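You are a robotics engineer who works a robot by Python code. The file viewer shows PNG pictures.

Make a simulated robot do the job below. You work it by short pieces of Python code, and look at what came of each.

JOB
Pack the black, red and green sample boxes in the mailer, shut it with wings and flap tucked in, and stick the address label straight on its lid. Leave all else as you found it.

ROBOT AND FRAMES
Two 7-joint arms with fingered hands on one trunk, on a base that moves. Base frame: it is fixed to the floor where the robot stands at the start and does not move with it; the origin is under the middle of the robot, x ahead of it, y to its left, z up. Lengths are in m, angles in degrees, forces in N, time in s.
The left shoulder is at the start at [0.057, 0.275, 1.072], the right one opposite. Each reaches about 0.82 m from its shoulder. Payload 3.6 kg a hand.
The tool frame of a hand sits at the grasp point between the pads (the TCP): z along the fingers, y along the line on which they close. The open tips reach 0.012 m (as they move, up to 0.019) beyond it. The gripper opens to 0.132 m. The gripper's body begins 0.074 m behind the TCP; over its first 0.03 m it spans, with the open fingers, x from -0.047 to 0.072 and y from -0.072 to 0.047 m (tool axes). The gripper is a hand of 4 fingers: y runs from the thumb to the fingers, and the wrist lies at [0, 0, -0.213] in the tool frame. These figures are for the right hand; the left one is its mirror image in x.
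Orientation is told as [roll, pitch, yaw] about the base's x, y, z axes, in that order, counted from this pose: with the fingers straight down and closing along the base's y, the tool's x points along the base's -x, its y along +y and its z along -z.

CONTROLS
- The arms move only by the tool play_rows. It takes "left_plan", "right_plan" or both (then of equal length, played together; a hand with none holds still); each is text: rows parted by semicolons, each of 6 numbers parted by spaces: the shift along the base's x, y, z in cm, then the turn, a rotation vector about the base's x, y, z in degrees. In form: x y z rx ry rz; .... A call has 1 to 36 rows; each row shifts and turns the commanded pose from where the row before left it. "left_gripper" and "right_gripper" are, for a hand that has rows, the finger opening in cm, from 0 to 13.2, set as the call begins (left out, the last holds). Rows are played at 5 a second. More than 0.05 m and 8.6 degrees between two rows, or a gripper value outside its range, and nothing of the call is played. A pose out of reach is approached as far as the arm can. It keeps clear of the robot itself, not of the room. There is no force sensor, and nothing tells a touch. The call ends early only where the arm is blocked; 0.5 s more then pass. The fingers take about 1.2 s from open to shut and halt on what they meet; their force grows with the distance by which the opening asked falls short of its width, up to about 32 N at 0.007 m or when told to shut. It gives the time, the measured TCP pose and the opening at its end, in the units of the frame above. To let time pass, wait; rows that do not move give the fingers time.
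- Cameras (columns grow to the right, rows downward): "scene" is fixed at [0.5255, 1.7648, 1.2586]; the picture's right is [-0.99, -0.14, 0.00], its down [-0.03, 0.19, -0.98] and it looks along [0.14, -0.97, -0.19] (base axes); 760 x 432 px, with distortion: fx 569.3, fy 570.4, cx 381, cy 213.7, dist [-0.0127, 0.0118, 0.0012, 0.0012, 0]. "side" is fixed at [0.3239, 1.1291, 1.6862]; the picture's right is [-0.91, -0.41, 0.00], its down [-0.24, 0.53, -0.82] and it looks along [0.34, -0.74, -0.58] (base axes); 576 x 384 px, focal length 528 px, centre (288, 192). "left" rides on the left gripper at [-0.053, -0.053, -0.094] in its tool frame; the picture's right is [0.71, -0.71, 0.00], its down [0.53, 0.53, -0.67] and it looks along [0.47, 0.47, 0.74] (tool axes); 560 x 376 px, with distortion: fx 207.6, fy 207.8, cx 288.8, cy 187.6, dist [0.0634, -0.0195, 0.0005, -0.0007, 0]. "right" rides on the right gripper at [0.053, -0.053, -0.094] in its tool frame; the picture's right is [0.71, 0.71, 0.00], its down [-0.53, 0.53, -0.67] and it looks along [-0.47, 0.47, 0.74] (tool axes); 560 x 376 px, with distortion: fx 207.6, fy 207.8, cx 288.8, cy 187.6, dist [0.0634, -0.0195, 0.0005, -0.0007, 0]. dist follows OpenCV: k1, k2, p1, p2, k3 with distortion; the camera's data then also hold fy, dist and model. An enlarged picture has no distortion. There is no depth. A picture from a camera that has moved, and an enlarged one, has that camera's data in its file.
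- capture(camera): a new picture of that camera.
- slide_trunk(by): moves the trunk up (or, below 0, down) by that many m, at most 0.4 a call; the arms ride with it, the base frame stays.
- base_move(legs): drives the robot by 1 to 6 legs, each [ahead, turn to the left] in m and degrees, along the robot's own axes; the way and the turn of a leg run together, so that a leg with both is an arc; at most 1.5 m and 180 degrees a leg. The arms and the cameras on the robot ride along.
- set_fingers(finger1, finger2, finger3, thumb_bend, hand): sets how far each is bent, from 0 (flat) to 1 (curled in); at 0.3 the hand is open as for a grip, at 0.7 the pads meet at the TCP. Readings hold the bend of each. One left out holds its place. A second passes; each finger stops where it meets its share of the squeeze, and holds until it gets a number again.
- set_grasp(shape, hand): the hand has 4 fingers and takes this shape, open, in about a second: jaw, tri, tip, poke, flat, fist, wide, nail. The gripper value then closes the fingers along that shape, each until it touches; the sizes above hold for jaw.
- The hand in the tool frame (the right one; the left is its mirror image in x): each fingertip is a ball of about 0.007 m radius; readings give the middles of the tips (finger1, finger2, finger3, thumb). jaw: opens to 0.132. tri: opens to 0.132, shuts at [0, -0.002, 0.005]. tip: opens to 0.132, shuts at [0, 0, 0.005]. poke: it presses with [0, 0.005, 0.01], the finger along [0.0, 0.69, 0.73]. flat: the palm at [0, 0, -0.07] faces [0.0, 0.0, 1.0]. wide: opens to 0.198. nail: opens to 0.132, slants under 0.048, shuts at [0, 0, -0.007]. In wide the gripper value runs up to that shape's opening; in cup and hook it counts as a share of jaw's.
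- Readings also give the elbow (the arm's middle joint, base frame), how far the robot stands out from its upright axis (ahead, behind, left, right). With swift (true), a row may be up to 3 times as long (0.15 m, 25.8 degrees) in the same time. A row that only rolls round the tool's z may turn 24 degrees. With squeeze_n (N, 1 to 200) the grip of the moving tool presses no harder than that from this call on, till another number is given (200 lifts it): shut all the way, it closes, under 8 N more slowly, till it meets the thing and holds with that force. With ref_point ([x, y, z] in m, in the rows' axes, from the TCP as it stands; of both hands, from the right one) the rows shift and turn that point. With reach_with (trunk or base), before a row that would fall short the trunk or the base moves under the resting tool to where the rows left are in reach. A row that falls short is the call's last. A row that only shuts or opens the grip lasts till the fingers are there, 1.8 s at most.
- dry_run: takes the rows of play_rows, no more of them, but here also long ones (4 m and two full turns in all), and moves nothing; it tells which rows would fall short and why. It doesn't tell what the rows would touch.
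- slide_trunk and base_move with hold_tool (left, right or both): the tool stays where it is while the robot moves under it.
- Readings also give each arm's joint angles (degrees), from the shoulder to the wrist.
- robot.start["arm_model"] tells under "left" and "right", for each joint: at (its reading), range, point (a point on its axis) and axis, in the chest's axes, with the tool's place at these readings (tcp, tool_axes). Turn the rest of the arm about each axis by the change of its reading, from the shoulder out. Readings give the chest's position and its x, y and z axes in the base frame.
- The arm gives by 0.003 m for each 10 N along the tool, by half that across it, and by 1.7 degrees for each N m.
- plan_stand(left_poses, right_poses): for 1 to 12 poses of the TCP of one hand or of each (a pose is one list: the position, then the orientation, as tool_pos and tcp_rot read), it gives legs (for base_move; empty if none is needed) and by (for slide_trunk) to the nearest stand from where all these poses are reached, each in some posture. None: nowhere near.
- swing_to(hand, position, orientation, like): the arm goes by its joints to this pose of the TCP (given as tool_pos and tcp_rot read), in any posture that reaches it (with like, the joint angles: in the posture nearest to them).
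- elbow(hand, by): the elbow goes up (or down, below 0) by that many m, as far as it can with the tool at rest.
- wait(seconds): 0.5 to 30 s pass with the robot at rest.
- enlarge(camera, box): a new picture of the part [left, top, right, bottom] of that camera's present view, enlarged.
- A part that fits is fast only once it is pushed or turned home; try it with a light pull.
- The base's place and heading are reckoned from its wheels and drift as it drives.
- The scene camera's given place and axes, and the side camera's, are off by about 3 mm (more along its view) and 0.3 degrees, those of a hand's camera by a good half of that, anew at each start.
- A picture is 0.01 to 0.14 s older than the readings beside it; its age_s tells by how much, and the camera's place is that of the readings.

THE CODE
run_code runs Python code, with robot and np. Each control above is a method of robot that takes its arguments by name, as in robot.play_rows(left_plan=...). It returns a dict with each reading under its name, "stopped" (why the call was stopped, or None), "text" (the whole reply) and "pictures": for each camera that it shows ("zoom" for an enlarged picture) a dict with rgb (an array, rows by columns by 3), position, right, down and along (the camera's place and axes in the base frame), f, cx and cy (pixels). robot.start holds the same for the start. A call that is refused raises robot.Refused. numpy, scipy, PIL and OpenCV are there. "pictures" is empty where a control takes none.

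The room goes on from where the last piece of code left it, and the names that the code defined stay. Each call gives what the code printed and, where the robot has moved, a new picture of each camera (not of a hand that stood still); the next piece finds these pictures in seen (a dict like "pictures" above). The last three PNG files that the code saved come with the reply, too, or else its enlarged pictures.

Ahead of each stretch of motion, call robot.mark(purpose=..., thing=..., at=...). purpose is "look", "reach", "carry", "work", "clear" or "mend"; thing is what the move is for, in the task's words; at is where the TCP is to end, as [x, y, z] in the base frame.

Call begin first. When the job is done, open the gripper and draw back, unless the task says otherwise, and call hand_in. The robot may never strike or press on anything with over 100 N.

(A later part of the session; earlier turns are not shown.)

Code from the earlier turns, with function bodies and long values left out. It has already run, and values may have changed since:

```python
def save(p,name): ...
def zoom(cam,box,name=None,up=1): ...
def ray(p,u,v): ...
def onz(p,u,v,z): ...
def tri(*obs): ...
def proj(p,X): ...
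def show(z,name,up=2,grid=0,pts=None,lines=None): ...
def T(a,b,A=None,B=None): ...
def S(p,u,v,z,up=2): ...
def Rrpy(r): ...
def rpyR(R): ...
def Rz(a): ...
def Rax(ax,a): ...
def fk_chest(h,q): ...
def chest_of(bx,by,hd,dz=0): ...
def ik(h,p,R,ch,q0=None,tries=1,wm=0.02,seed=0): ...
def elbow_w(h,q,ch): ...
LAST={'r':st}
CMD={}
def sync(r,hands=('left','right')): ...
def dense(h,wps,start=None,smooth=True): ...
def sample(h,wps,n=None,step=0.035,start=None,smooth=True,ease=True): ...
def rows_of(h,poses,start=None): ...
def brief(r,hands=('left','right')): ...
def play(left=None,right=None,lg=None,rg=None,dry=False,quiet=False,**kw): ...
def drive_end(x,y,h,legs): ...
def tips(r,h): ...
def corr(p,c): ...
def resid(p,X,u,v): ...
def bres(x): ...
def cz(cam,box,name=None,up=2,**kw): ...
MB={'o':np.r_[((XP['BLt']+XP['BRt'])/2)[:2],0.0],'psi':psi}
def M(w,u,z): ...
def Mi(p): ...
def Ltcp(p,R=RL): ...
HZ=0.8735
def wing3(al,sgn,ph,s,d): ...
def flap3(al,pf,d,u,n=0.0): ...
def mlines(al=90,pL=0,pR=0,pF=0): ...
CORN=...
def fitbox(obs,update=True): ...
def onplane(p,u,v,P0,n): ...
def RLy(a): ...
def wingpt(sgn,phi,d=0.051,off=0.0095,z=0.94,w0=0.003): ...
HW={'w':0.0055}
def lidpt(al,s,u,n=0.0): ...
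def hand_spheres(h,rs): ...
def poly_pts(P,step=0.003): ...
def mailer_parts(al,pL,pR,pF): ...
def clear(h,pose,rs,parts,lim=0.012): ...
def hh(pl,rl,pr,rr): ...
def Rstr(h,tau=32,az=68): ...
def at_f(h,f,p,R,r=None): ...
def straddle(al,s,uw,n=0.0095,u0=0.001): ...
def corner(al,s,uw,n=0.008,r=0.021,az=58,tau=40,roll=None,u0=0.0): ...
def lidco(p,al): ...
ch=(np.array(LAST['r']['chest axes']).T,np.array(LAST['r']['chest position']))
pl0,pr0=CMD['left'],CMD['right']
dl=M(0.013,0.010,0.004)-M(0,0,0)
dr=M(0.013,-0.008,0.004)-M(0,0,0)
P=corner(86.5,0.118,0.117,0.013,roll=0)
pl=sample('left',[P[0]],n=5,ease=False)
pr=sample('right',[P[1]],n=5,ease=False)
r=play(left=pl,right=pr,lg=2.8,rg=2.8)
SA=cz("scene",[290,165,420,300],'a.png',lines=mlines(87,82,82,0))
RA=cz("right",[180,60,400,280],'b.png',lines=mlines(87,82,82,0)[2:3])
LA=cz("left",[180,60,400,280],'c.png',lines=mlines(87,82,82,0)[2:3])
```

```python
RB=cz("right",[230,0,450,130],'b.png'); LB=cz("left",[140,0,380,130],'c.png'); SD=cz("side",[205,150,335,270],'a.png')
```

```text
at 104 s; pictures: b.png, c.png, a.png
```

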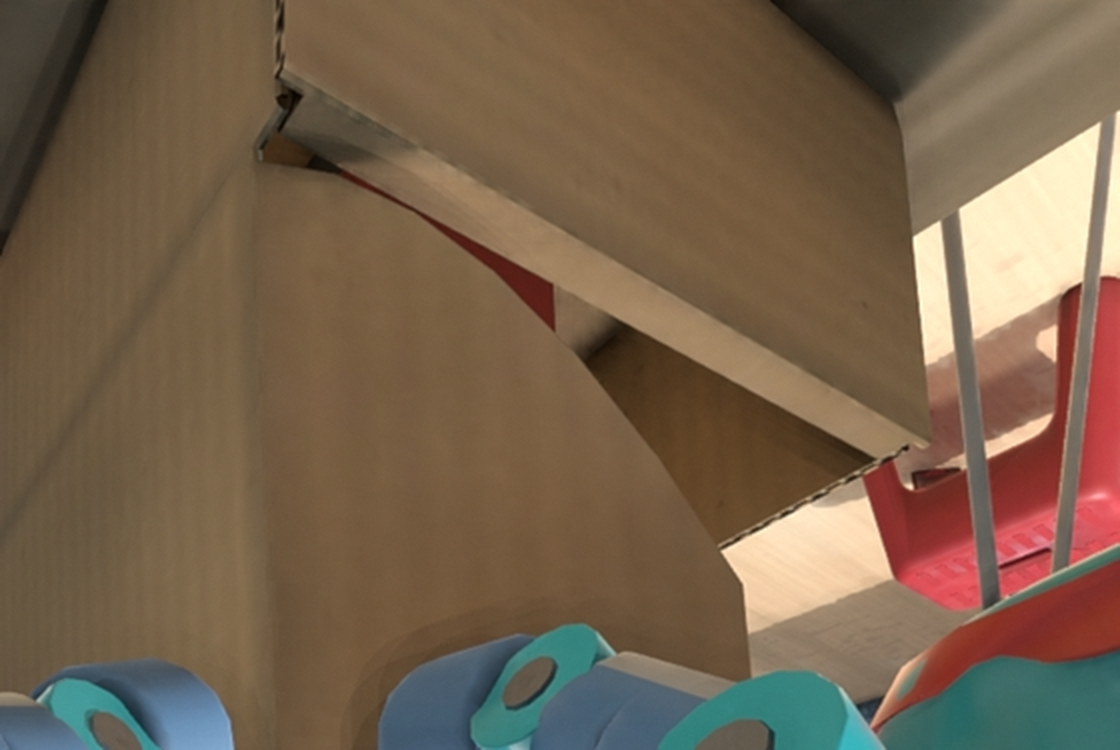

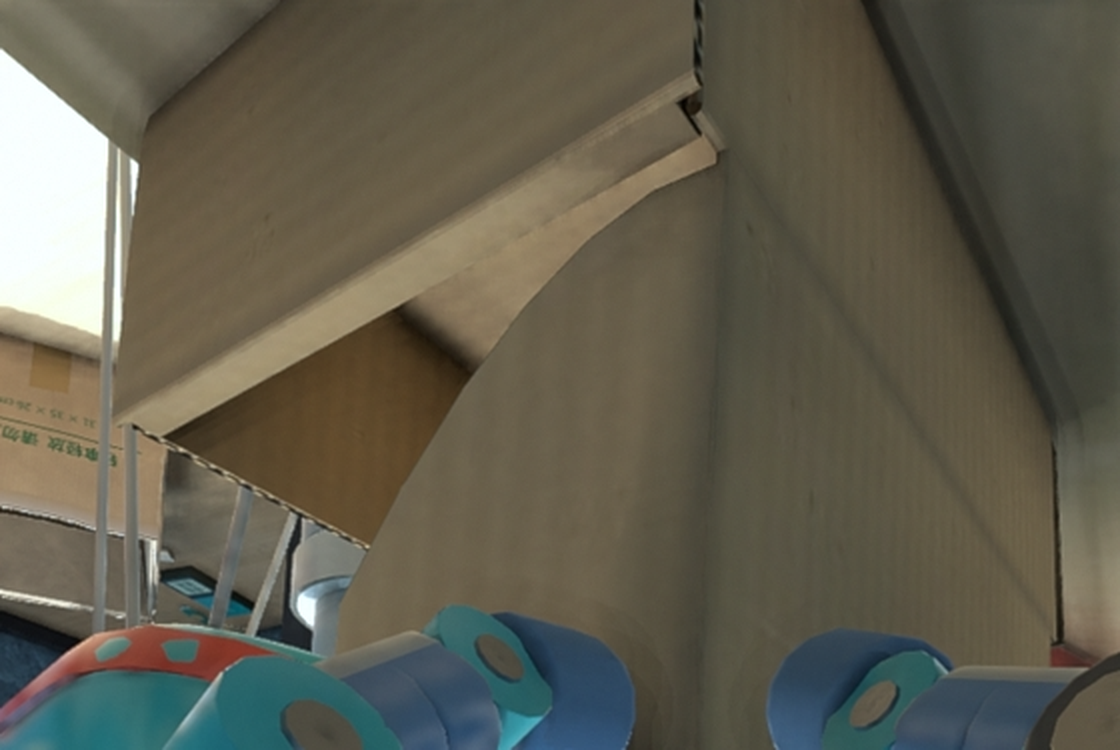

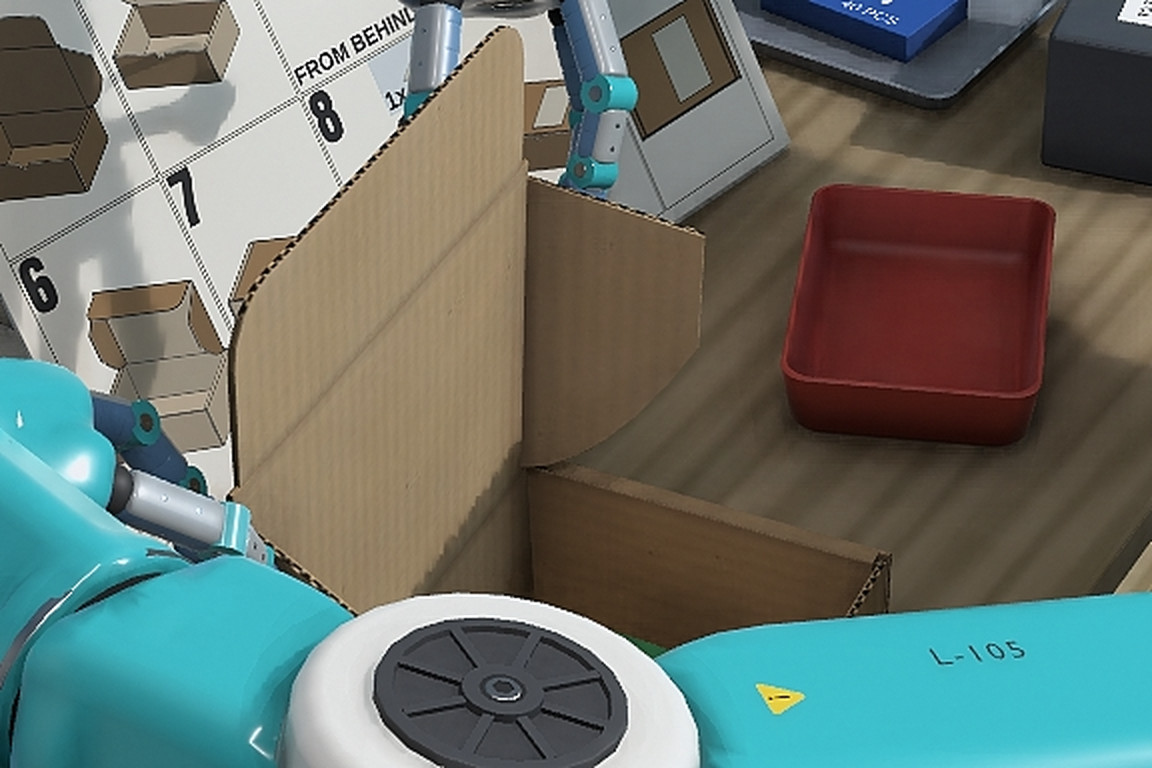

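```python
fitbox([('FLt',SA,1087,664),('FLb',SA,1088,860),('FRt',SA,1134,520),('FRb',RB,893,100),('BRt',RB,281,72),('FRt',RB,930,447),('BLt',LB,697,72),('FLb',LB,147,119),('FLt',LB,112,425),('FRt',SD,890,553)])
def T2(*o): 
    X,e=tri(*[(p,(u+.5)/2-.5,(v+.5)/2-.5) for p,u,v in o]); return Mi(X),e
print('lidR',T2((RA,556,579),(SD,527,160))); print('lidL',T2((LA,543,600),(SD,230,497)))
print('hingeR',T2((RB,256,152),(SD,527,467)))
print('wingR tip',T2((SD,704,234),(SA,950,257)),'wingR2',T2((SD,699,348),(RB,743,584)))
for nm,p,uv,u in(('hingeL',LB,(724,150),0.105),('hingeR',RB,(256,152),-0.104)):
    print(nm,Mi(onplane(p,*uv,M(0,u,0),Rz(MB['psi'])@np.array([0,1.,0]))))
r=LAST['r']; print([Mi(t) for t in tips(r,'left')[1:3]],[Mi(t) for t in tips(r,'right')[1:3]])
```

```text
pose [0.8079 0.3386 0.8203] res [1.8 1.  0.8 1.8 1.9 2.4 1.6 1.  2.5 1.8]
lidR (array([-0.0092, -0.1016,  1.0219]), [0.0001, 0.0001])
lidL (array([-0.0075,  0.1062,  1.0221]), [0.0015, 0.0015])
hingeR (array([-0.0024, -0.1039,  0.8776]), [0.0018, 0.0018])
wingR tip (array([-0.0657, -0.1315,  0.9868]), [0.0002, 0.0002]) wingR2 (array([-0.065 , -0.1299,  0.9362]), [0.0004, 0.0004])
hingeL [0.0005 0.105  0.8767]
hingeR [-0.0003 -0.104   0.8786]
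[array([-0.0144,  0.1181,  0.9944]), array([0.0102, 0.1023, 0.994 ])] [array([-0.0167, -0.116 ,  0.9955]), array([ 0.009 , -0.1018,  0.9949])]
at 104 s; pictures: none, as the robot has not moved
```

```python
HZ=0.875; LL=0.147; LW=0.1045; HW['w']=0.0
WING=[(0.003,0.0),(0.0055,0.0125),(0.0125,0.024),(0.025,0.0384),(0.042,0.0516),(0.066,0.0655),(0.117,0.0655),(0.139,0.0)]
seq=[(87,0.118,0.111,0.012,0),(87,0.117,0.1065,0.009,0),(86,0.114,0.1055,0.008,0),(83,0.111,0.1055,0.008,2),(79,0.109,0.1055,0.008,6),(74,0.1075,0.1055,0.008,11),(68,0.106,0.1055,0.008,17)]
PP=[corner(a,s,uw,n,roll=ro,u0=0.001) for a,s,uw,n,ro in seq]
robot.mark(purpose="work",thing="mailer's lid, wings held in",at=list(corner(45,0.104,0.107,roll=30)[0][0]))
r=play(left=[P[0] for P in PP],right=[P[1] for P in PP]); print([lidco(t,68) for t in tips(r,'left')[1:3]],[lidco(t,68) for t in tips(r,'right')[1:3]])
SA=cz("scene",[290,165,420,300],'a.png',lines=mlines(68,113,113,0)); RA=cz("right",[150,0,450,280],'b.png'); LA=cz("left",[130,0,430,280],'c.png')
```

```text
stopped: None t 105.6 base [0.3795, 0.1389, 8.1] chest [0.3971, 0.1405, 1.0499]
  left [0.7712, 0.4505, 0.9718] [11.8, 31.6, 102.1] gap 0.0283 q [89.4, 80.4, -73.7, 101.0, -45.3, 78.9, 37.9] elb [0.532, 0.6945, 1.1399] err mm [0.1 1.1 2. ]
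  right [0.7731, 0.229, 0.9717] [12.0, -32.1, 79.6] gap 0.0278 q [92.4, 41.1, -62.5, 106.5, -77.5, 65.4, 100.2] elb [0.7888, -0.1718, 1.1005] err mm [-1.1  0.2  1.9]
[array([ 0.1094,  0.1073, -0.0173]), array([0.1076, 0.0907, 0.0089])] [array([ 0.1105, -0.1041, -0.0182]), array([ 0.107 , -0.0881,  0.0071])]
at 106 s; pictures: scene, right, left, side, a.png, b.png, c.png
```

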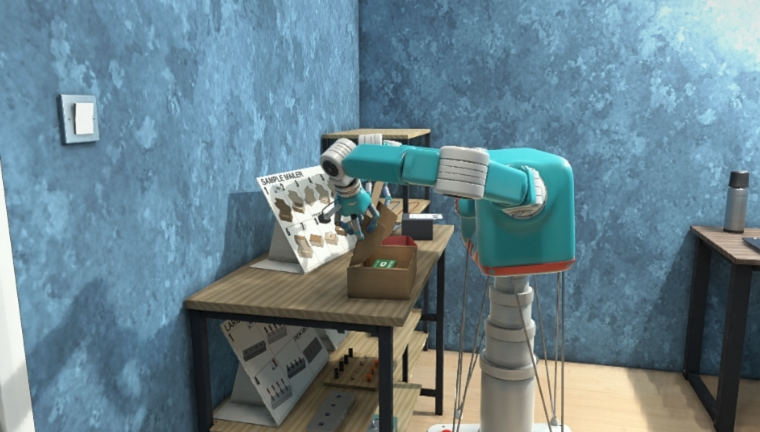

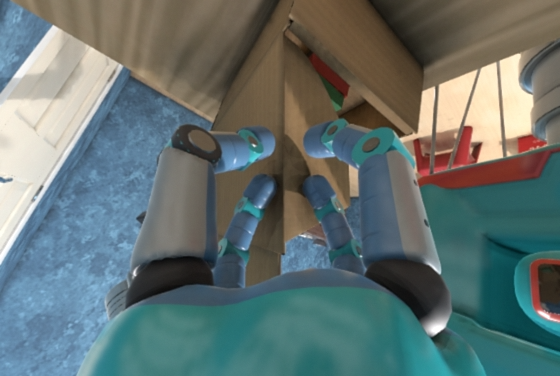

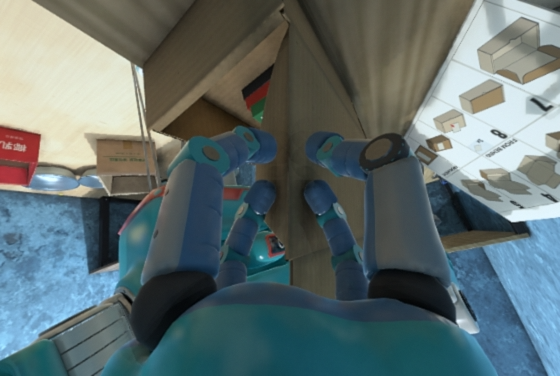

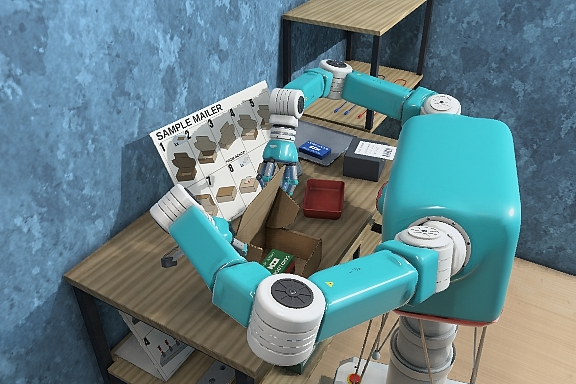

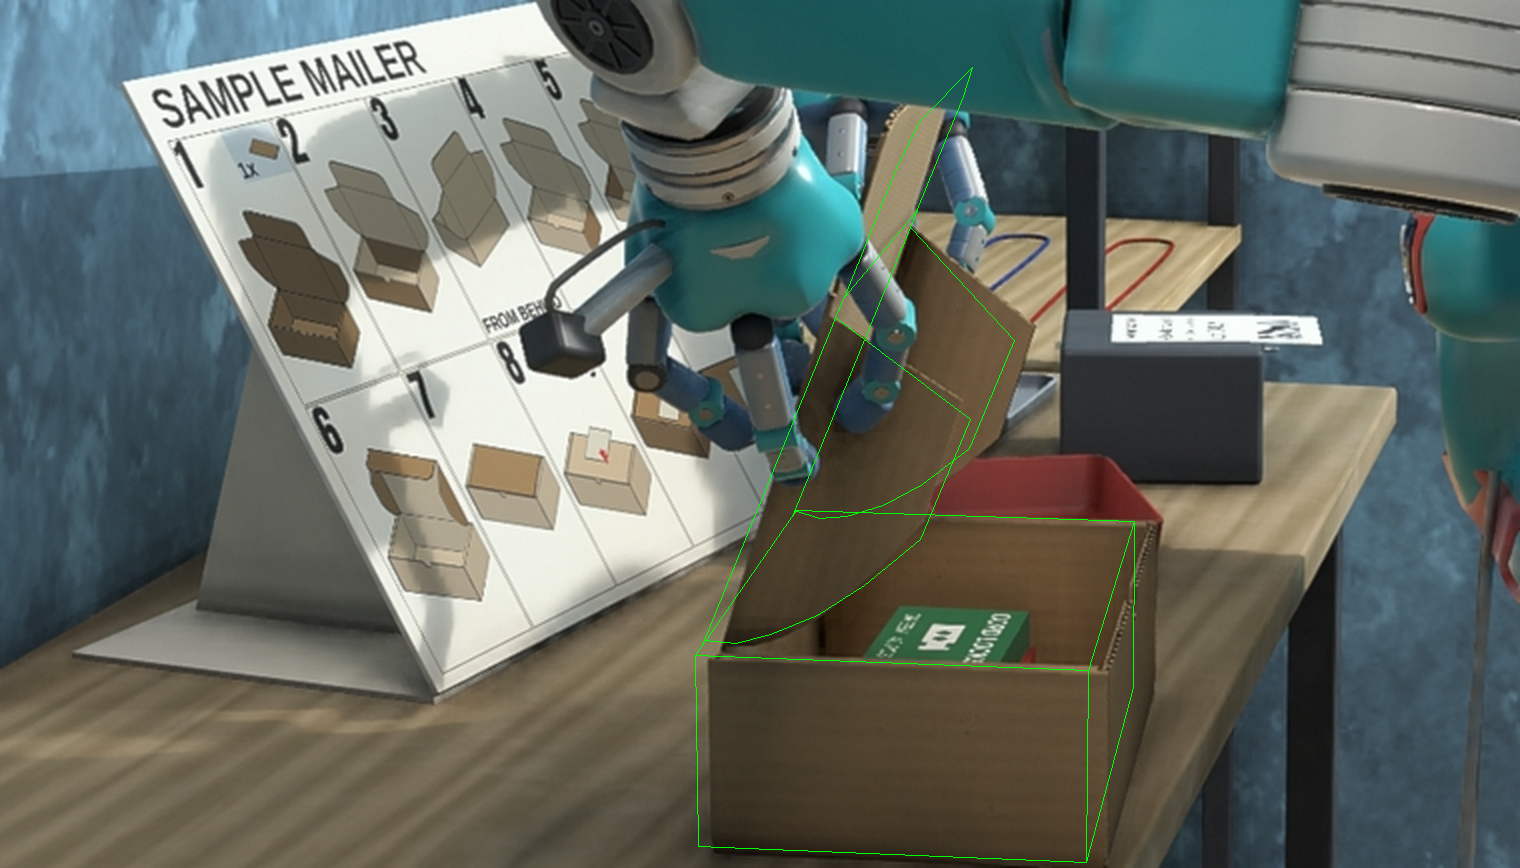

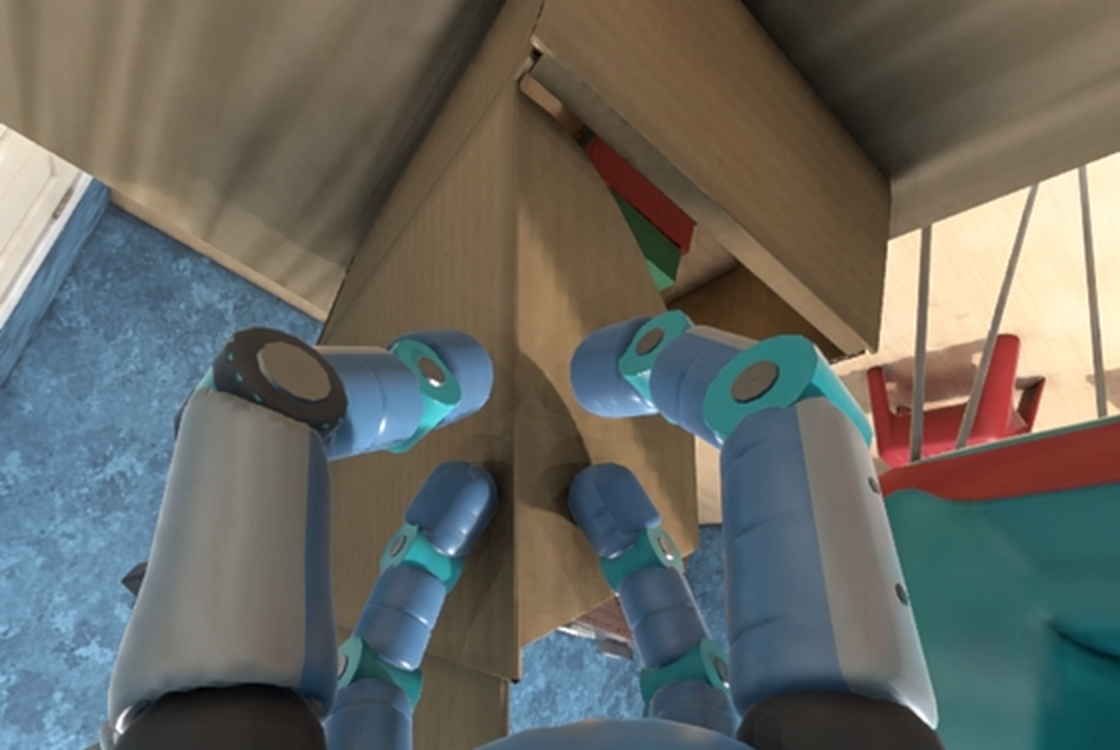

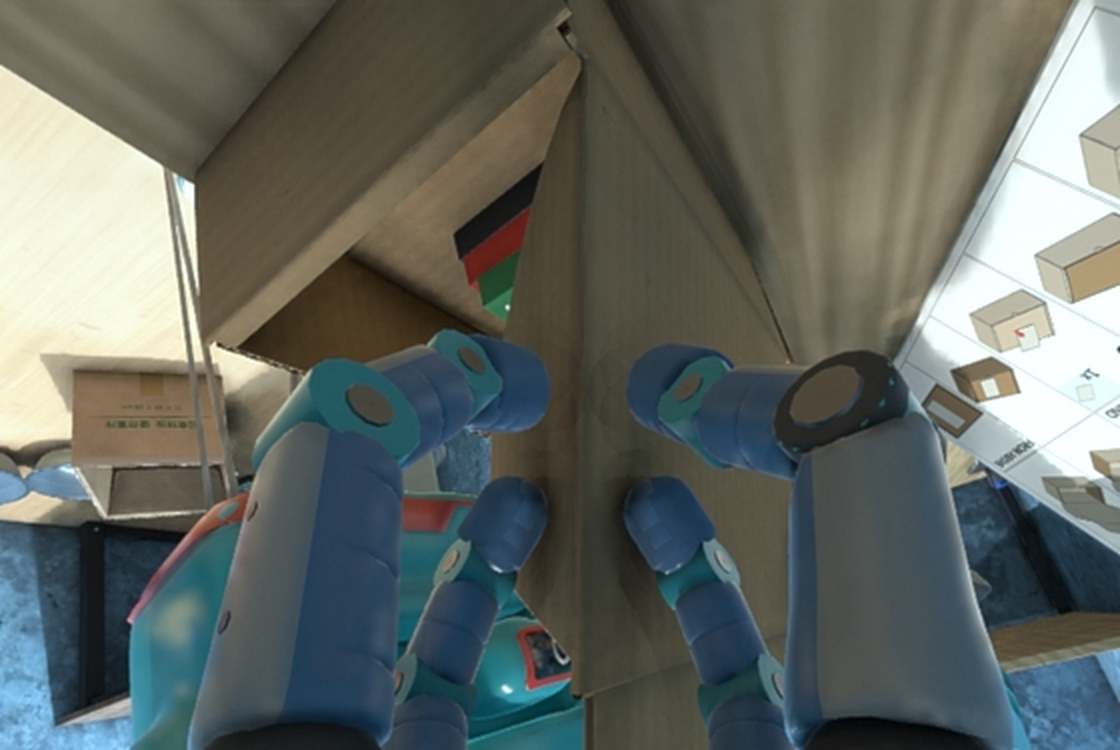

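```python
import inspect
fitbox([('FLt',SA,1106,671),('FLb',SA,1107,866),('BLt',SA,708,658),('BLb',SA,712,850),('FRt',SA,1157,522),('BRt',RA,535,42),('FRb',RA,888,178),('FRt',RA,877,352),('BLt',LA,570,12),('FLb',LA,197,176),('FLt',LA,203,345)],update=False)
print(SA['rgb'].shape, RA['rgb'].shape, LA['rgb'].shape)
```

```text
pose [0.7997 0.3434 0.4327] res [1.1 1.2 1.  0.7 2.1 0.5 4.1 1.  1.7 2.  3.6]
(434, 760, 3) (375, 560, 3) (375, 560, 3)
at 106 s; pictures: none, as the robot has not moved
```

```python
fitbox([('FLt',SA,1106,671),('FLb',SA,1107,866),('BLt',SA,708,658),('BLb',SA,712,850),('FRt',SA,1157,522),('BRt',RA,535,42),('FRb',RA,888,178),('FRt',RA,877,352),('BLt',LA,570,12),('FLb',LA,197,176),('FLt',LA,203,345)])
L=mlines(71,120,103,0)
SA=cz("scene",[290,165,420,300],'a.png',lines=L)
SB=cz("side",[205,150,335,290],'b.png',lines=L)
RA=cz("right",[130,0,430,280],'c.png',lines=L)
print(LAST['r']['text'])
```

```text
pose [0.7997 0.3434 0.4327] res [1.1 1.2 1.  0.7 2.1 0.5 4.1 1.  1.7 2.  3.6]
clock: 105.6
left_tool_pos: [0.7712, 0.4505, 0.9718]
left_tcp_rot: [11.8, 31.6, 102.1]
left_finger_gap: 0.0283
left_shape: jaw
left_bend: [0.62, 0.6, 0.61, 0.61]
left_fingertips: [[-0.0199, -0.0007, 0.0054], [-0.0004, 0.0216, 0.0065], [0.0219, 0.0, 0.0062], [0.0007, -0.0206, 0.0051]]
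left_joint angles: [89.4, 80.4, -73.7, 101.0, -45.3, 78.9, 37.9]
left_elbow: [0.532, 0.6945, 1.1399]
right_tool_pos: [0.7731, 0.229, 0.9717]
right_tcp_rot: [12.0, -32.1, 79.6]
right_finger_gap: 0.0278
right_shape: jaw
right_bend: [0.62, 0.6, 0.61, 0.61]
right_fingertips: [[0.021, 0.0001, 0.0055], [0.0, 0.0218, 0.0059], [-0.0207, -0.0001, 0.007], [-0.0001, -0.0198, 0.0057]]
right_joint angles: [92.4, 41.1, -62.5, 106.5, -77.5, 65.4, 100.2]
right_elbow: [0.7888, -0.1718, 1.1005]
left joints allow a turn about the tool's z of: [220.0, -160.0]
right joints allow a turn about the tool's z of: [160.0, -270.0]
trunk travel left (down, up): [-0.326, 0.35]
robot x, y, heading: [0.3795, 0.1389, 8.1]
stands out: [0.526, 0.261, 0.601, 0.426]
chest position: [0.3971, 0.1405, 1.0499]
chest axes: [[0.9863, 0.1454, -0.0777], [-0.1458, 0.9893, 0.0001], [0.0769, 0.0112, 0.997]]
at 106 s; pictures: a.png, b.png, c.png
```

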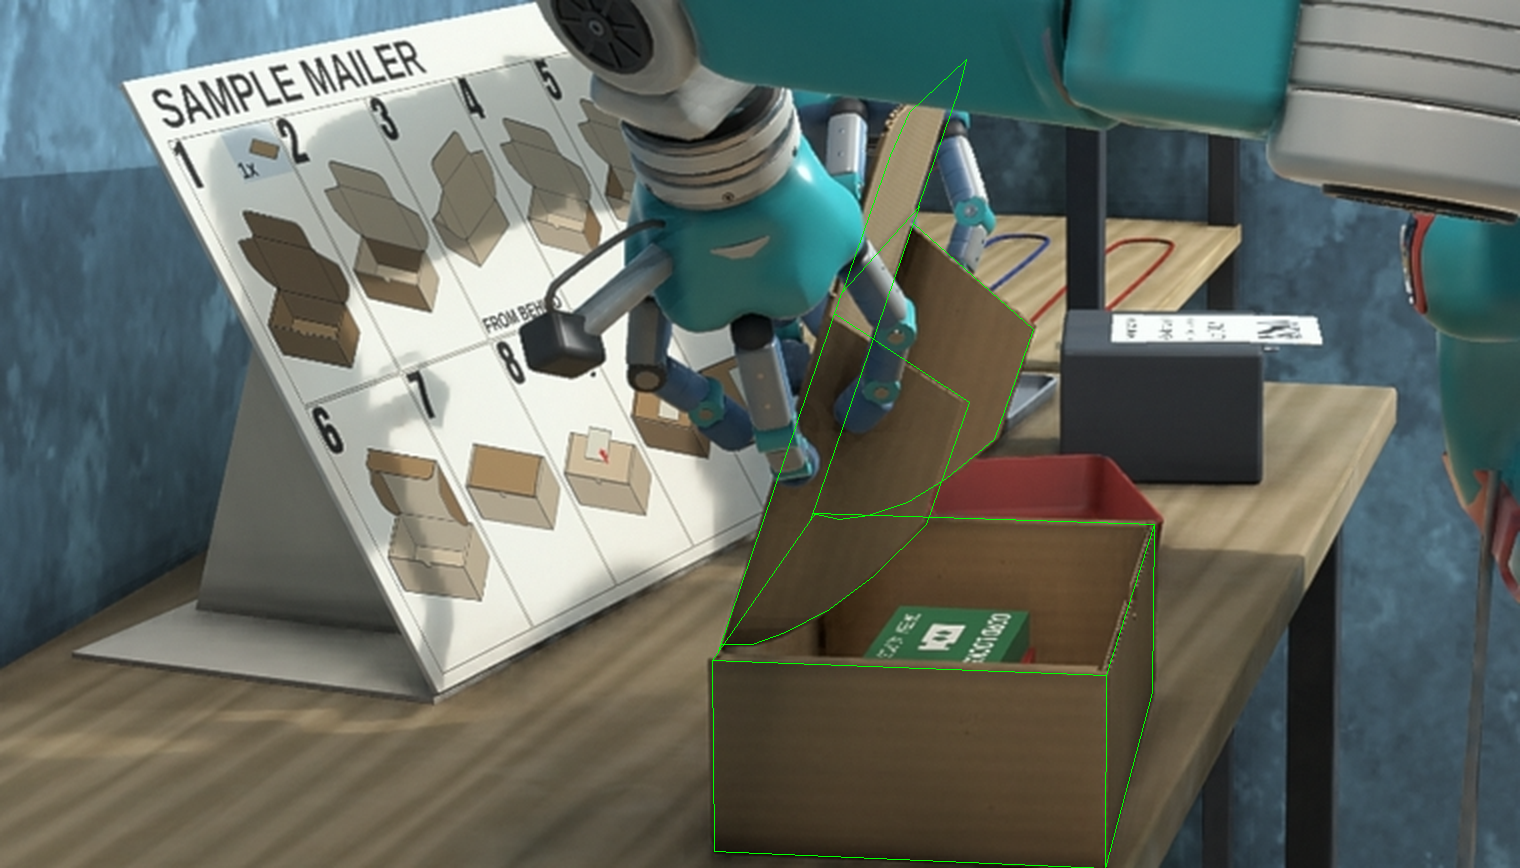

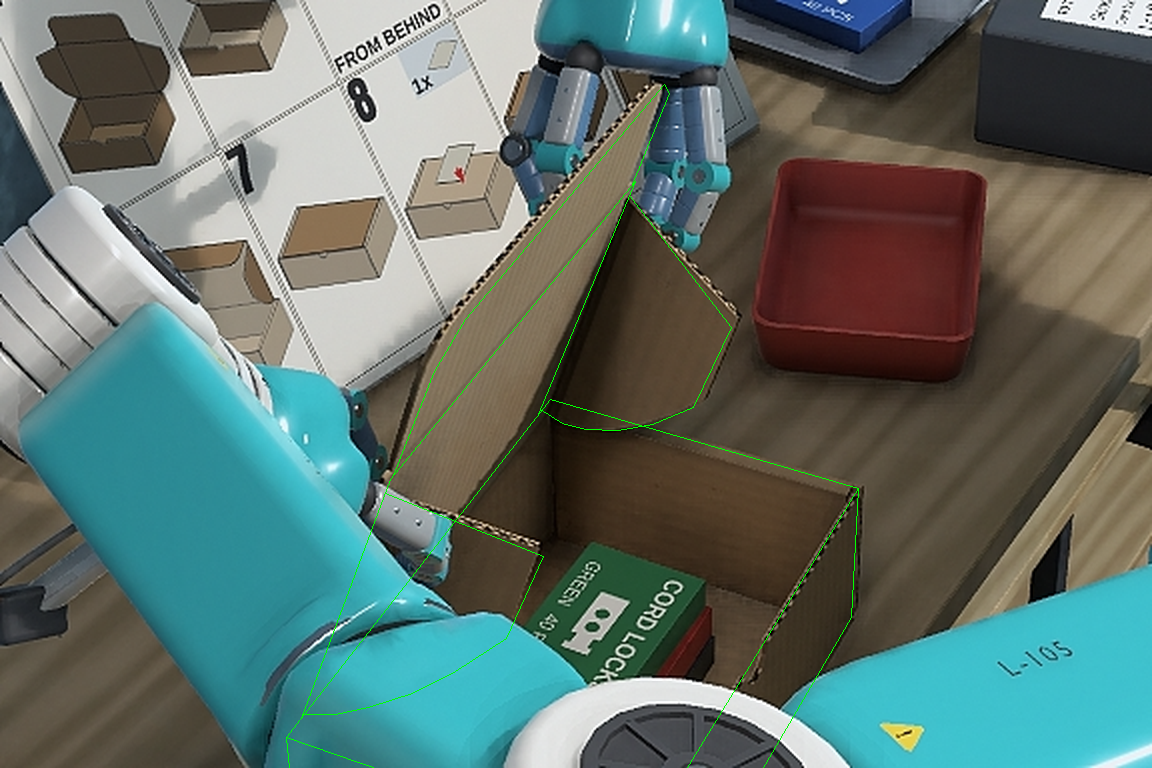

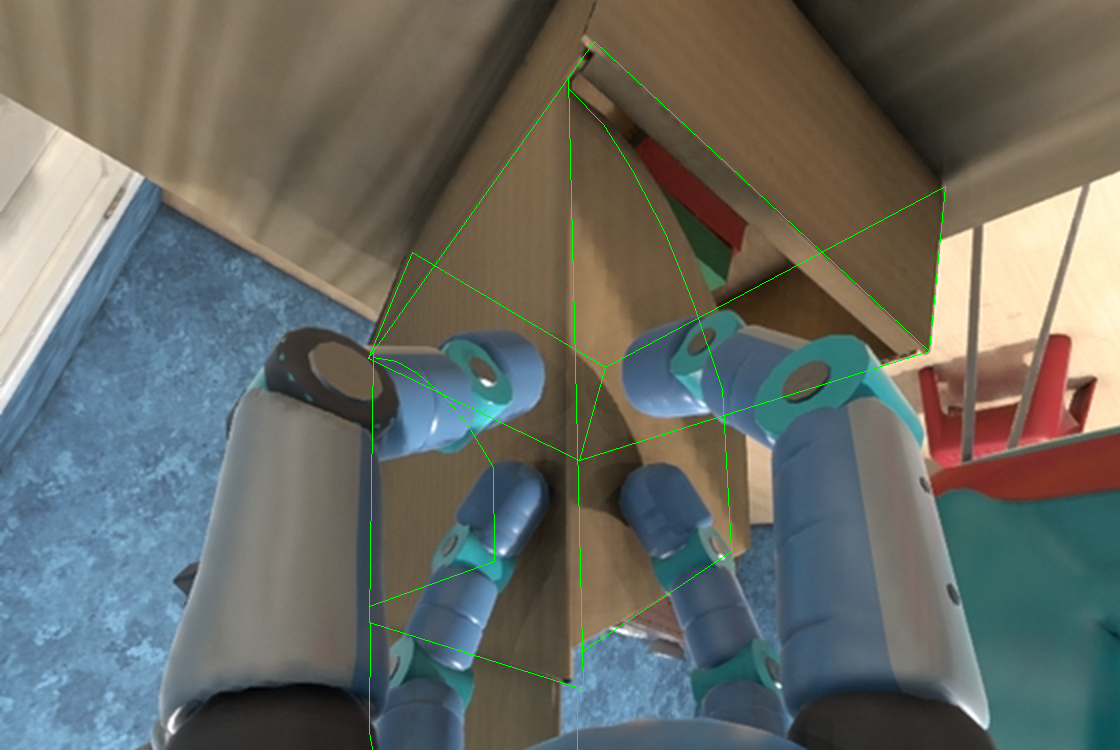

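```python
r=LAST['r']
print(HW,LL,WING)
for h in('left','right'):
    T=tips(r,h)
    print(h,[np.round(lidco(t,71),4) for t in (T.values() if isinstance(T,dict) else T)])
```

```text
{'w': 0.0} 0.147 [(0.003, 0.0), (0.0055, 0.0125), (0.0125, 0.024), (0.025, 0.0384), (0.042, 0.0516), (0.066, 0.0655), (0.117, 0.0655), (0.139, 0.0)]
left [array([ 0.0874,  0.1211, -0.0027]), array([ 0.1059,  0.1021, -0.016 ]), array([0.1055, 0.0857, 0.0104]), array([0.087 , 0.1059, 0.0216])]
right [array([ 0.0868, -0.1286, -0.0034]), array([ 0.1066, -0.1093, -0.0157]), array([ 0.1044, -0.0931,  0.0097]), array([ 0.0865, -0.1124,  0.0207])]
at 106 s; pictures: none, as the robot has not moved
```

```python
for al,s,roll,uw in[(71,0.106,17,0.1055),(60,0.100,24,0.106),(50,0.096,29,0.1065),(42,0.094,29,0.108),(35,0.092,29,0.110)]:
    P=corner(al,s,uw,0.0095,roll=roll,u0=-0.003)
    parts=mailer_parts(al,100,100,0)
    for h,p in zip(('left','right'),P):
        sx=1 if h=='right' else -1
        T=p[0]+np.array([[sx*.021,0,.0055],[0,.021,.0055],[-sx*.021,0,.0055],[0,-.021,.0055]])@p[1].T
        print(al,h,np.round(p[0],4),'wrist',np.round(p[0]-0.213*p[1][:,2],3),[tuple(np.round(lidco(t,al),3)) for t in T[:3]].__repr__().replace('np.float64',''),clear(h,p,0.021,parts,0.006))
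P1=corner(60,0.100,0.106,0.0095,roll=24,u0=-0.003);P2=corner(50,0.096,0.1065,0.0095,roll=29,u0=-0.003)
A=sample('left',[P1[0],P2[0]],n=8);B=sample('right',[P1[1],P2[1]],n=8)
play(left=A,right=B,dry=True);
```

```text
71 left [0.7704 0.4504 0.9718] wrist [0.791 0.567 1.149] [((0.087), (0.122), (-0.004)), ((0.107), (0.103), (-0.016)), ((0.106), (0.087), (0.01))] {'f3link-lid': 2.0, 'f3tip-lid': 0.0, 'f2link-wingL': -6.9, 'f2tip-wingL': -8.5}
71 right [0.7721 0.2299 0.9718] wrist [0.795 0.114 1.149] [((0.087), (-0.128), (-0.004)), ((0.107), (-0.108), (-0.016)), ((0.106), (-0.093), (0.009))] {'f3link-lid': 1.9, 'f3tip-lid': 0.0, 'f2link-wingR': -1.3, 'f2tip-wingR': -2.7, 'f3tip-wingR': 5.6}
60 left [0.755  0.4508 0.9596] wrist [0.754 0.567 1.138] [((0.082), (0.122), (-0.006)), ((0.103), (0.103), (-0.016)), ((0.1), (0.087), (0.01))] {'f3link-lid': 2.2, 'f3tip-lid': 0.0, 'f2link-wingL': -6.6, 'f2tip-wingL': -8.2}
60 right [0.7567 0.2293 0.9596] wrist [0.757 0.113 1.138] [((0.082), (-0.128), (-0.006)), ((0.103), (-0.109), (-0.016)), ((0.1), (-0.093), (0.01))] {'f3link-lid': 2.1, 'f3tip-lid': 0.0, 'f2link-wingR': -0.8, 'f2tip-wingR': -2.2, 'f3tip-wingR': 5.2}
50 left [0.7429 0.4512 0.9477] wrist [0.726 0.567 1.126] [((0.08), (0.123), (-0.007)), ((0.101), (0.104), (-0.015)), ((0.096), (0.088), (0.01))] {'f2tip-lid': 5.8, 'f3link-lid': 2.4, 'f3tip-lid': 0.1, 'f2link-wingL': -6.2, 'f2tip-wingL': -7.5}
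50 right [0.7446 0.2287 0.9477] wrist [0.73  0.112 1.126] [((0.08), (-0.129), (-0.007)), ((0.101), (-0.11), (-0.015)), ((0.096), (-0.094), (0.01))] {'f3link-lid': 2.5, 'f3tip-lid': 0.1, 'f2link-wingR': -0.4, 'f2tip-wingR': -1.9, 'f3tip-wingR': 4.9}
42 left [0.7339 0.4526 0.938 ] wrist [0.717 0.569 1.116] [((0.08), (0.124), (-0.009)), ((0.102), (0.105), (-0.014)), ((0.094), (0.089), (0.009))] {'f2link-lid': 5.0, 'f2tip-lid': 4.8, 'f3link-lid': 2.9, 'f3tip-lid': 0.1, 'thtip-lid': 5.8, 'f2link-wingL': -5.0, 'f2tip-wingL': -6.2, 'thtip-wingL': 5.8}
42 right [0.7356 0.2271 0.938 ] wrist [0.721 0.111 1.116] [((0.08), (-0.13), (-0.009)), ((0.102), (-0.111), (-0.014)), ((0.094), (-0.095), (0.009))] {'f3link-lid': 2.8, 'f3tip-lid': 0.1, 'f2link-wingR': 0.8, 'f2tip-wingR': -0.5, 'f3tip-wingR': 3.8}
35 left [0.7274 0.4546 0.9286] wrist [0.711 0.571 1.106] [((0.081), (0.126), (-0.011)), ((0.103), (0.107), (-0.013)), ((0.092), (0.091), (0.009))] {'f2link-lid': 3.9, 'f2tip-lid': 3.9, 'f3link-lid': 3.2, 'f3tip-lid': 0.1, 'thtip-lid': 3.9, 'f2link-wingL': -3.4, 'f2tip-wingL': -4.7, 'thtip-wingL': 4.0}
35 right [0.7292 0.225  0.9286] wrist [0.714 0.109 1.106] [((0.081), (-0.132), (-0.011)), ((0.103), (-0.113), (-0.013)), ((0.092), (-0.097), (0.009))] {'f3link-lid': 3.1, 'f3tip-lid': 0.0, 'f2link-wingR': 2.5, 'f2tip-wingR': 1.2, 'f3link-wingR': 5.3, 'f3tip-wingR': 2.4}
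every row is in reach
left fingertips at the last pose, as now bent (base frame): [[0.741, 0.465, 0.933], [0.72, 0.446, 0.943], [0.744, 0.43, 0.955], [0.763, 0.45, 0.945]]
right fingertips at the last pose, as now bent (base frame): [[0.743, 0.214, 0.934], [0.722, 0.234, 0.944], [0.745, 0.249, 0.956], [0.764, 0.23, 0.946]]
at 106 s; pictures: scene, side
```

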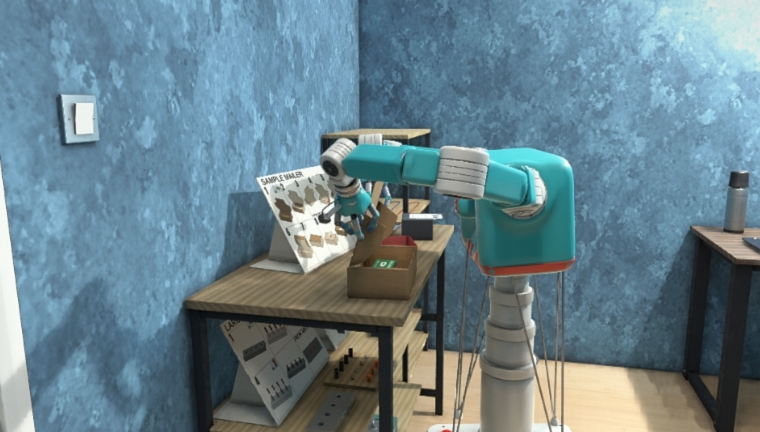

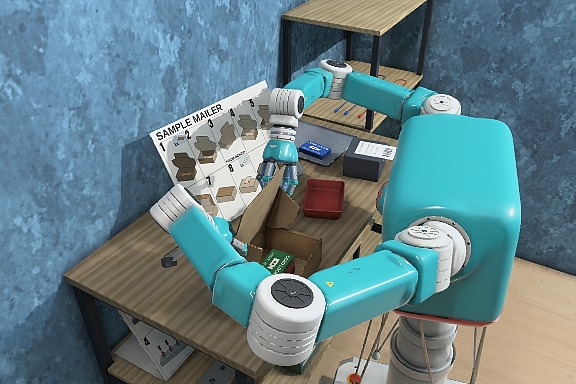

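```python
P1=corner(61,0.099,0.1055,0.009,roll=24,u0=-0.003);P2=corner(51,0.093,0.1055,0.009,roll=29,u0=-0.003)
A=sample('left',[P1[0],P2[0]],n=8);B=sample('right',[P1[1],P2[1]],n=8)
robot.mark(purpose="work",thing="mailer lid and wings",at=[float(x) for x in np.round(P2[0][0],3)])
r=play(left=A,right=B)
L=mlines(51,115,103,0)
SA=cz("scene",[290,165,420,300],'a.png',lines=L)
SB=cz("side",[205,150,335,290],'b.png',lines=L)
RA=cz("right",[130,0,430,280],'c.png',lines=L)
LA=cz("left",[130,0,430,280])
```

```text
stopped: None t 107.7 base [0.3795, 0.1389, 8.1] chest [0.3966, 0.1405, 1.0499]
  left [0.7435, 0.4498, 0.9481] [-2.5, 33.3, 94.1] gap 0.0273 q [83.9, 90.6, -72.3, 116.8, -51.2, 63.7, 34.4] elb [0.477, 0.7122, 1.1394] err mm [-2.3 -0.4  2.1]
  right [0.7448, 0.2287, 0.9465] [-2.1, -33.4, 86.6] gap 0.0283 q [94.5, 41.3, -67.6, 119.7, -95.6, 62.0, 114.2] elb [0.788, -0.1716, 1.108] err mm [-2.7 -1.   0.5]
at 108 s; pictures: scene, right, left, side, a.png, b.png, c.png
```

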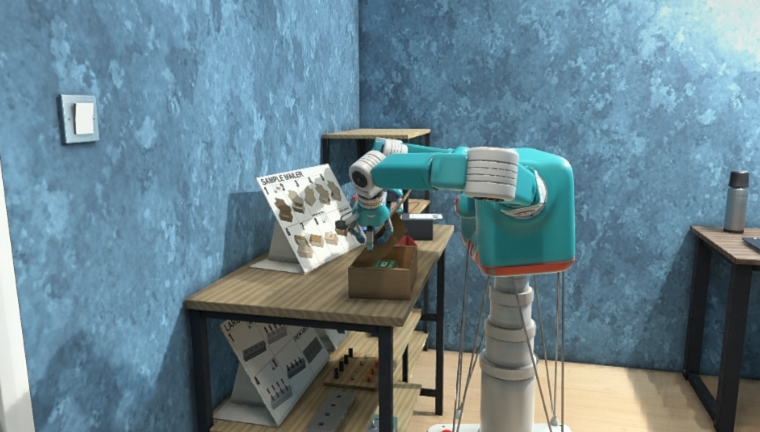

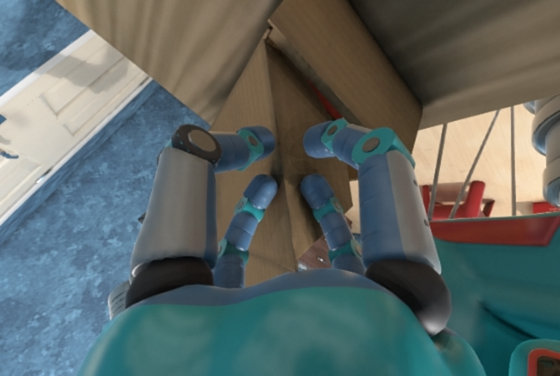

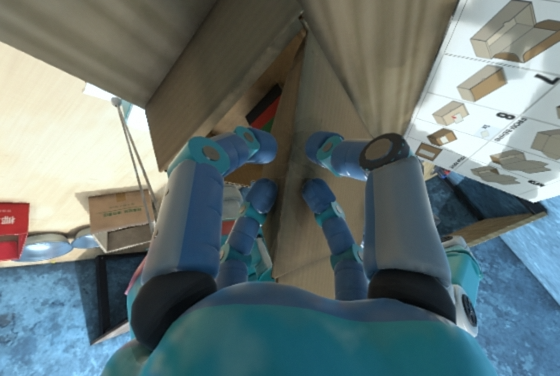

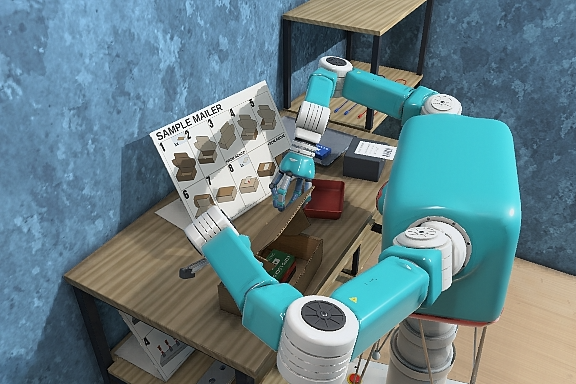

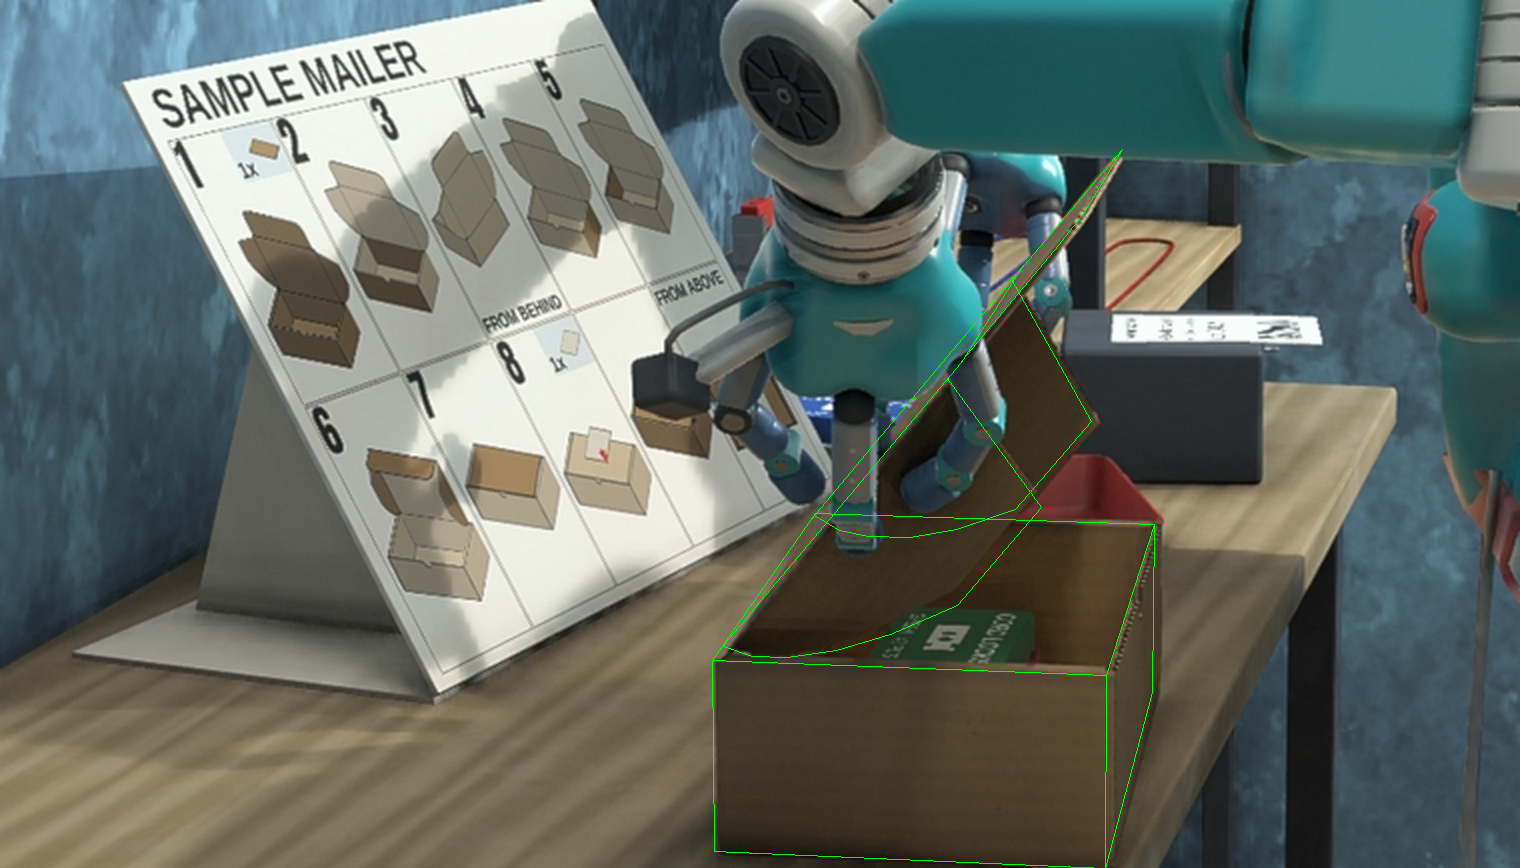

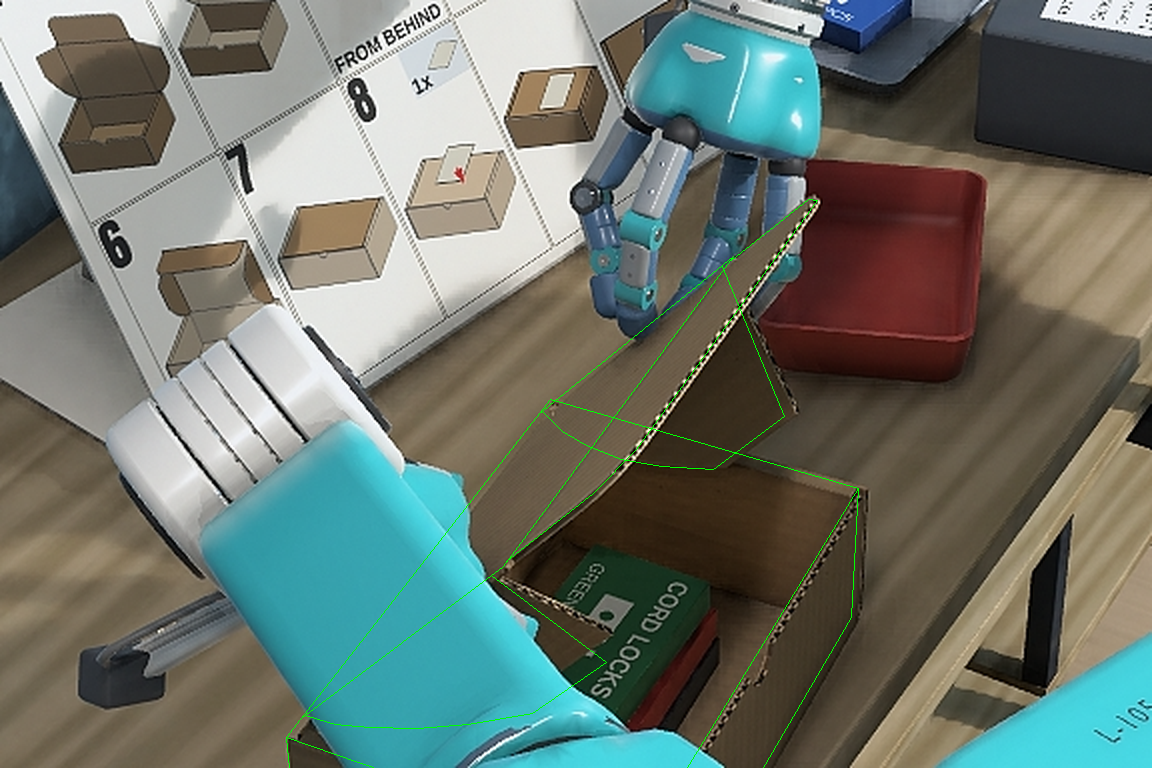

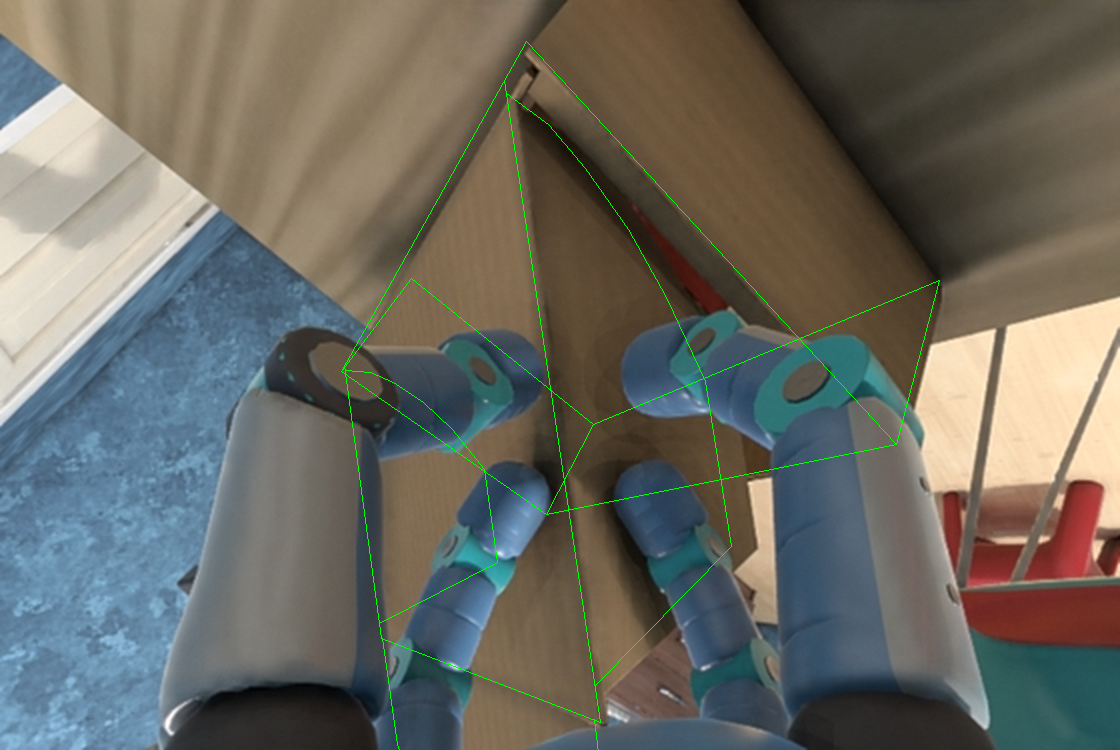

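```python
fitbox([('FLt',SA,1110,671),('FLb',SA,1110,866),('BLt',SA,713,658),('BLb',SA,716,851),('FRt',SA,1161,522),('FRt',SB,866,490),('BRt',RA,529,50)])
P1=corner(43,0.092,0.1065,0.009,roll=29,u0=-0.003);P2=corner(34,0.091,0.1095,0.009,roll=29,u0=-0.002)
for h,p in zip(('left','right'),P2): print(h,clear(h,p,0.021,mailer_parts(34,95,95,0),0.012))
A=sample('left',[P1[0],P2[0]],n=7);B=sample('right',[P1[1],P2[1]],n=7)
robot.mark(purpose="work",thing="mailer lid and wings",at=[float(x) for x in np.round(P2[0][0],3)])
r=play(left=A,right=B)
L=mlines(34,100,95,0)
SA=cz("scene",[290,165,420,300],'a.png',lines=L)
SB=cz("side",[205,150,335,290],'b.png',lines=L)
RA=cz("right",[130,0,430,280],'c.png')
LA=cz("left",[130,0,430,280])
```

```text
pose [0.7978 0.3412 0.1275] res [0.8 0.7 0.5 0.8 1.5 1.  2. ]
left {'f2link-lid': 4.2, 'f2tip-lid': 4.3, 'f3link-lid': 2.7, 'f3tip-lid': -0.5, 'thlink-lid': 7.2, 'thtip-lid': 3.4, 'f2link-wingL': -4.0, 'f2tip-wingL': -5.2, 'f3link-wingL': 8.5, 'f3tip-wingL': 6.1, 'thlink-wingL': 7.2, 'thtip-wingL': 3.4}
right {'f2link-lid': 6.0, 'f2tip-lid': 5.7, 'f3link-lid': 2.6, 'f3tip-lid': -0.4, 'thlink-lid': 9.5, 'thtip-lid': 5.8, 'f2link-wingR': -0.0, 'f2tip-wingR': -1.3, 'f3link-wingR': 5.8, 'f3tip-wingR': 3.1, 'thlink-wingR': 9.5, 'thtip-wingR': 5.8}
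stopped: None t 110.4 base [0.3795, 0.1389, 8.1] chest [0.3968, 0.1405, 1.0499]
  left [0.7235, 0.4521, 0.928] [-2.1, 33.7, 93.9] gap 0.0281 q [80.9, 93.5, -73.0, 121.0, -51.7, 60.7, 32.7] elb [0.4605, 0.7153, 1.1339] err mm [-2.1 -1.2  1.6]
  right [0.7245, 0.2253, 0.9303] [-2.1, -33.6, 86.5] gap 0.0282 q [93.1, 40.8, -68.9, 124.3, -100.4, 61.8, 119.8] elb [0.7894, -0.1714, 1.0996] err mm [-1.6  0.5  3.9]
at 110 s; pictures: scene, right, left, side, a.png, b.png, c.png
```

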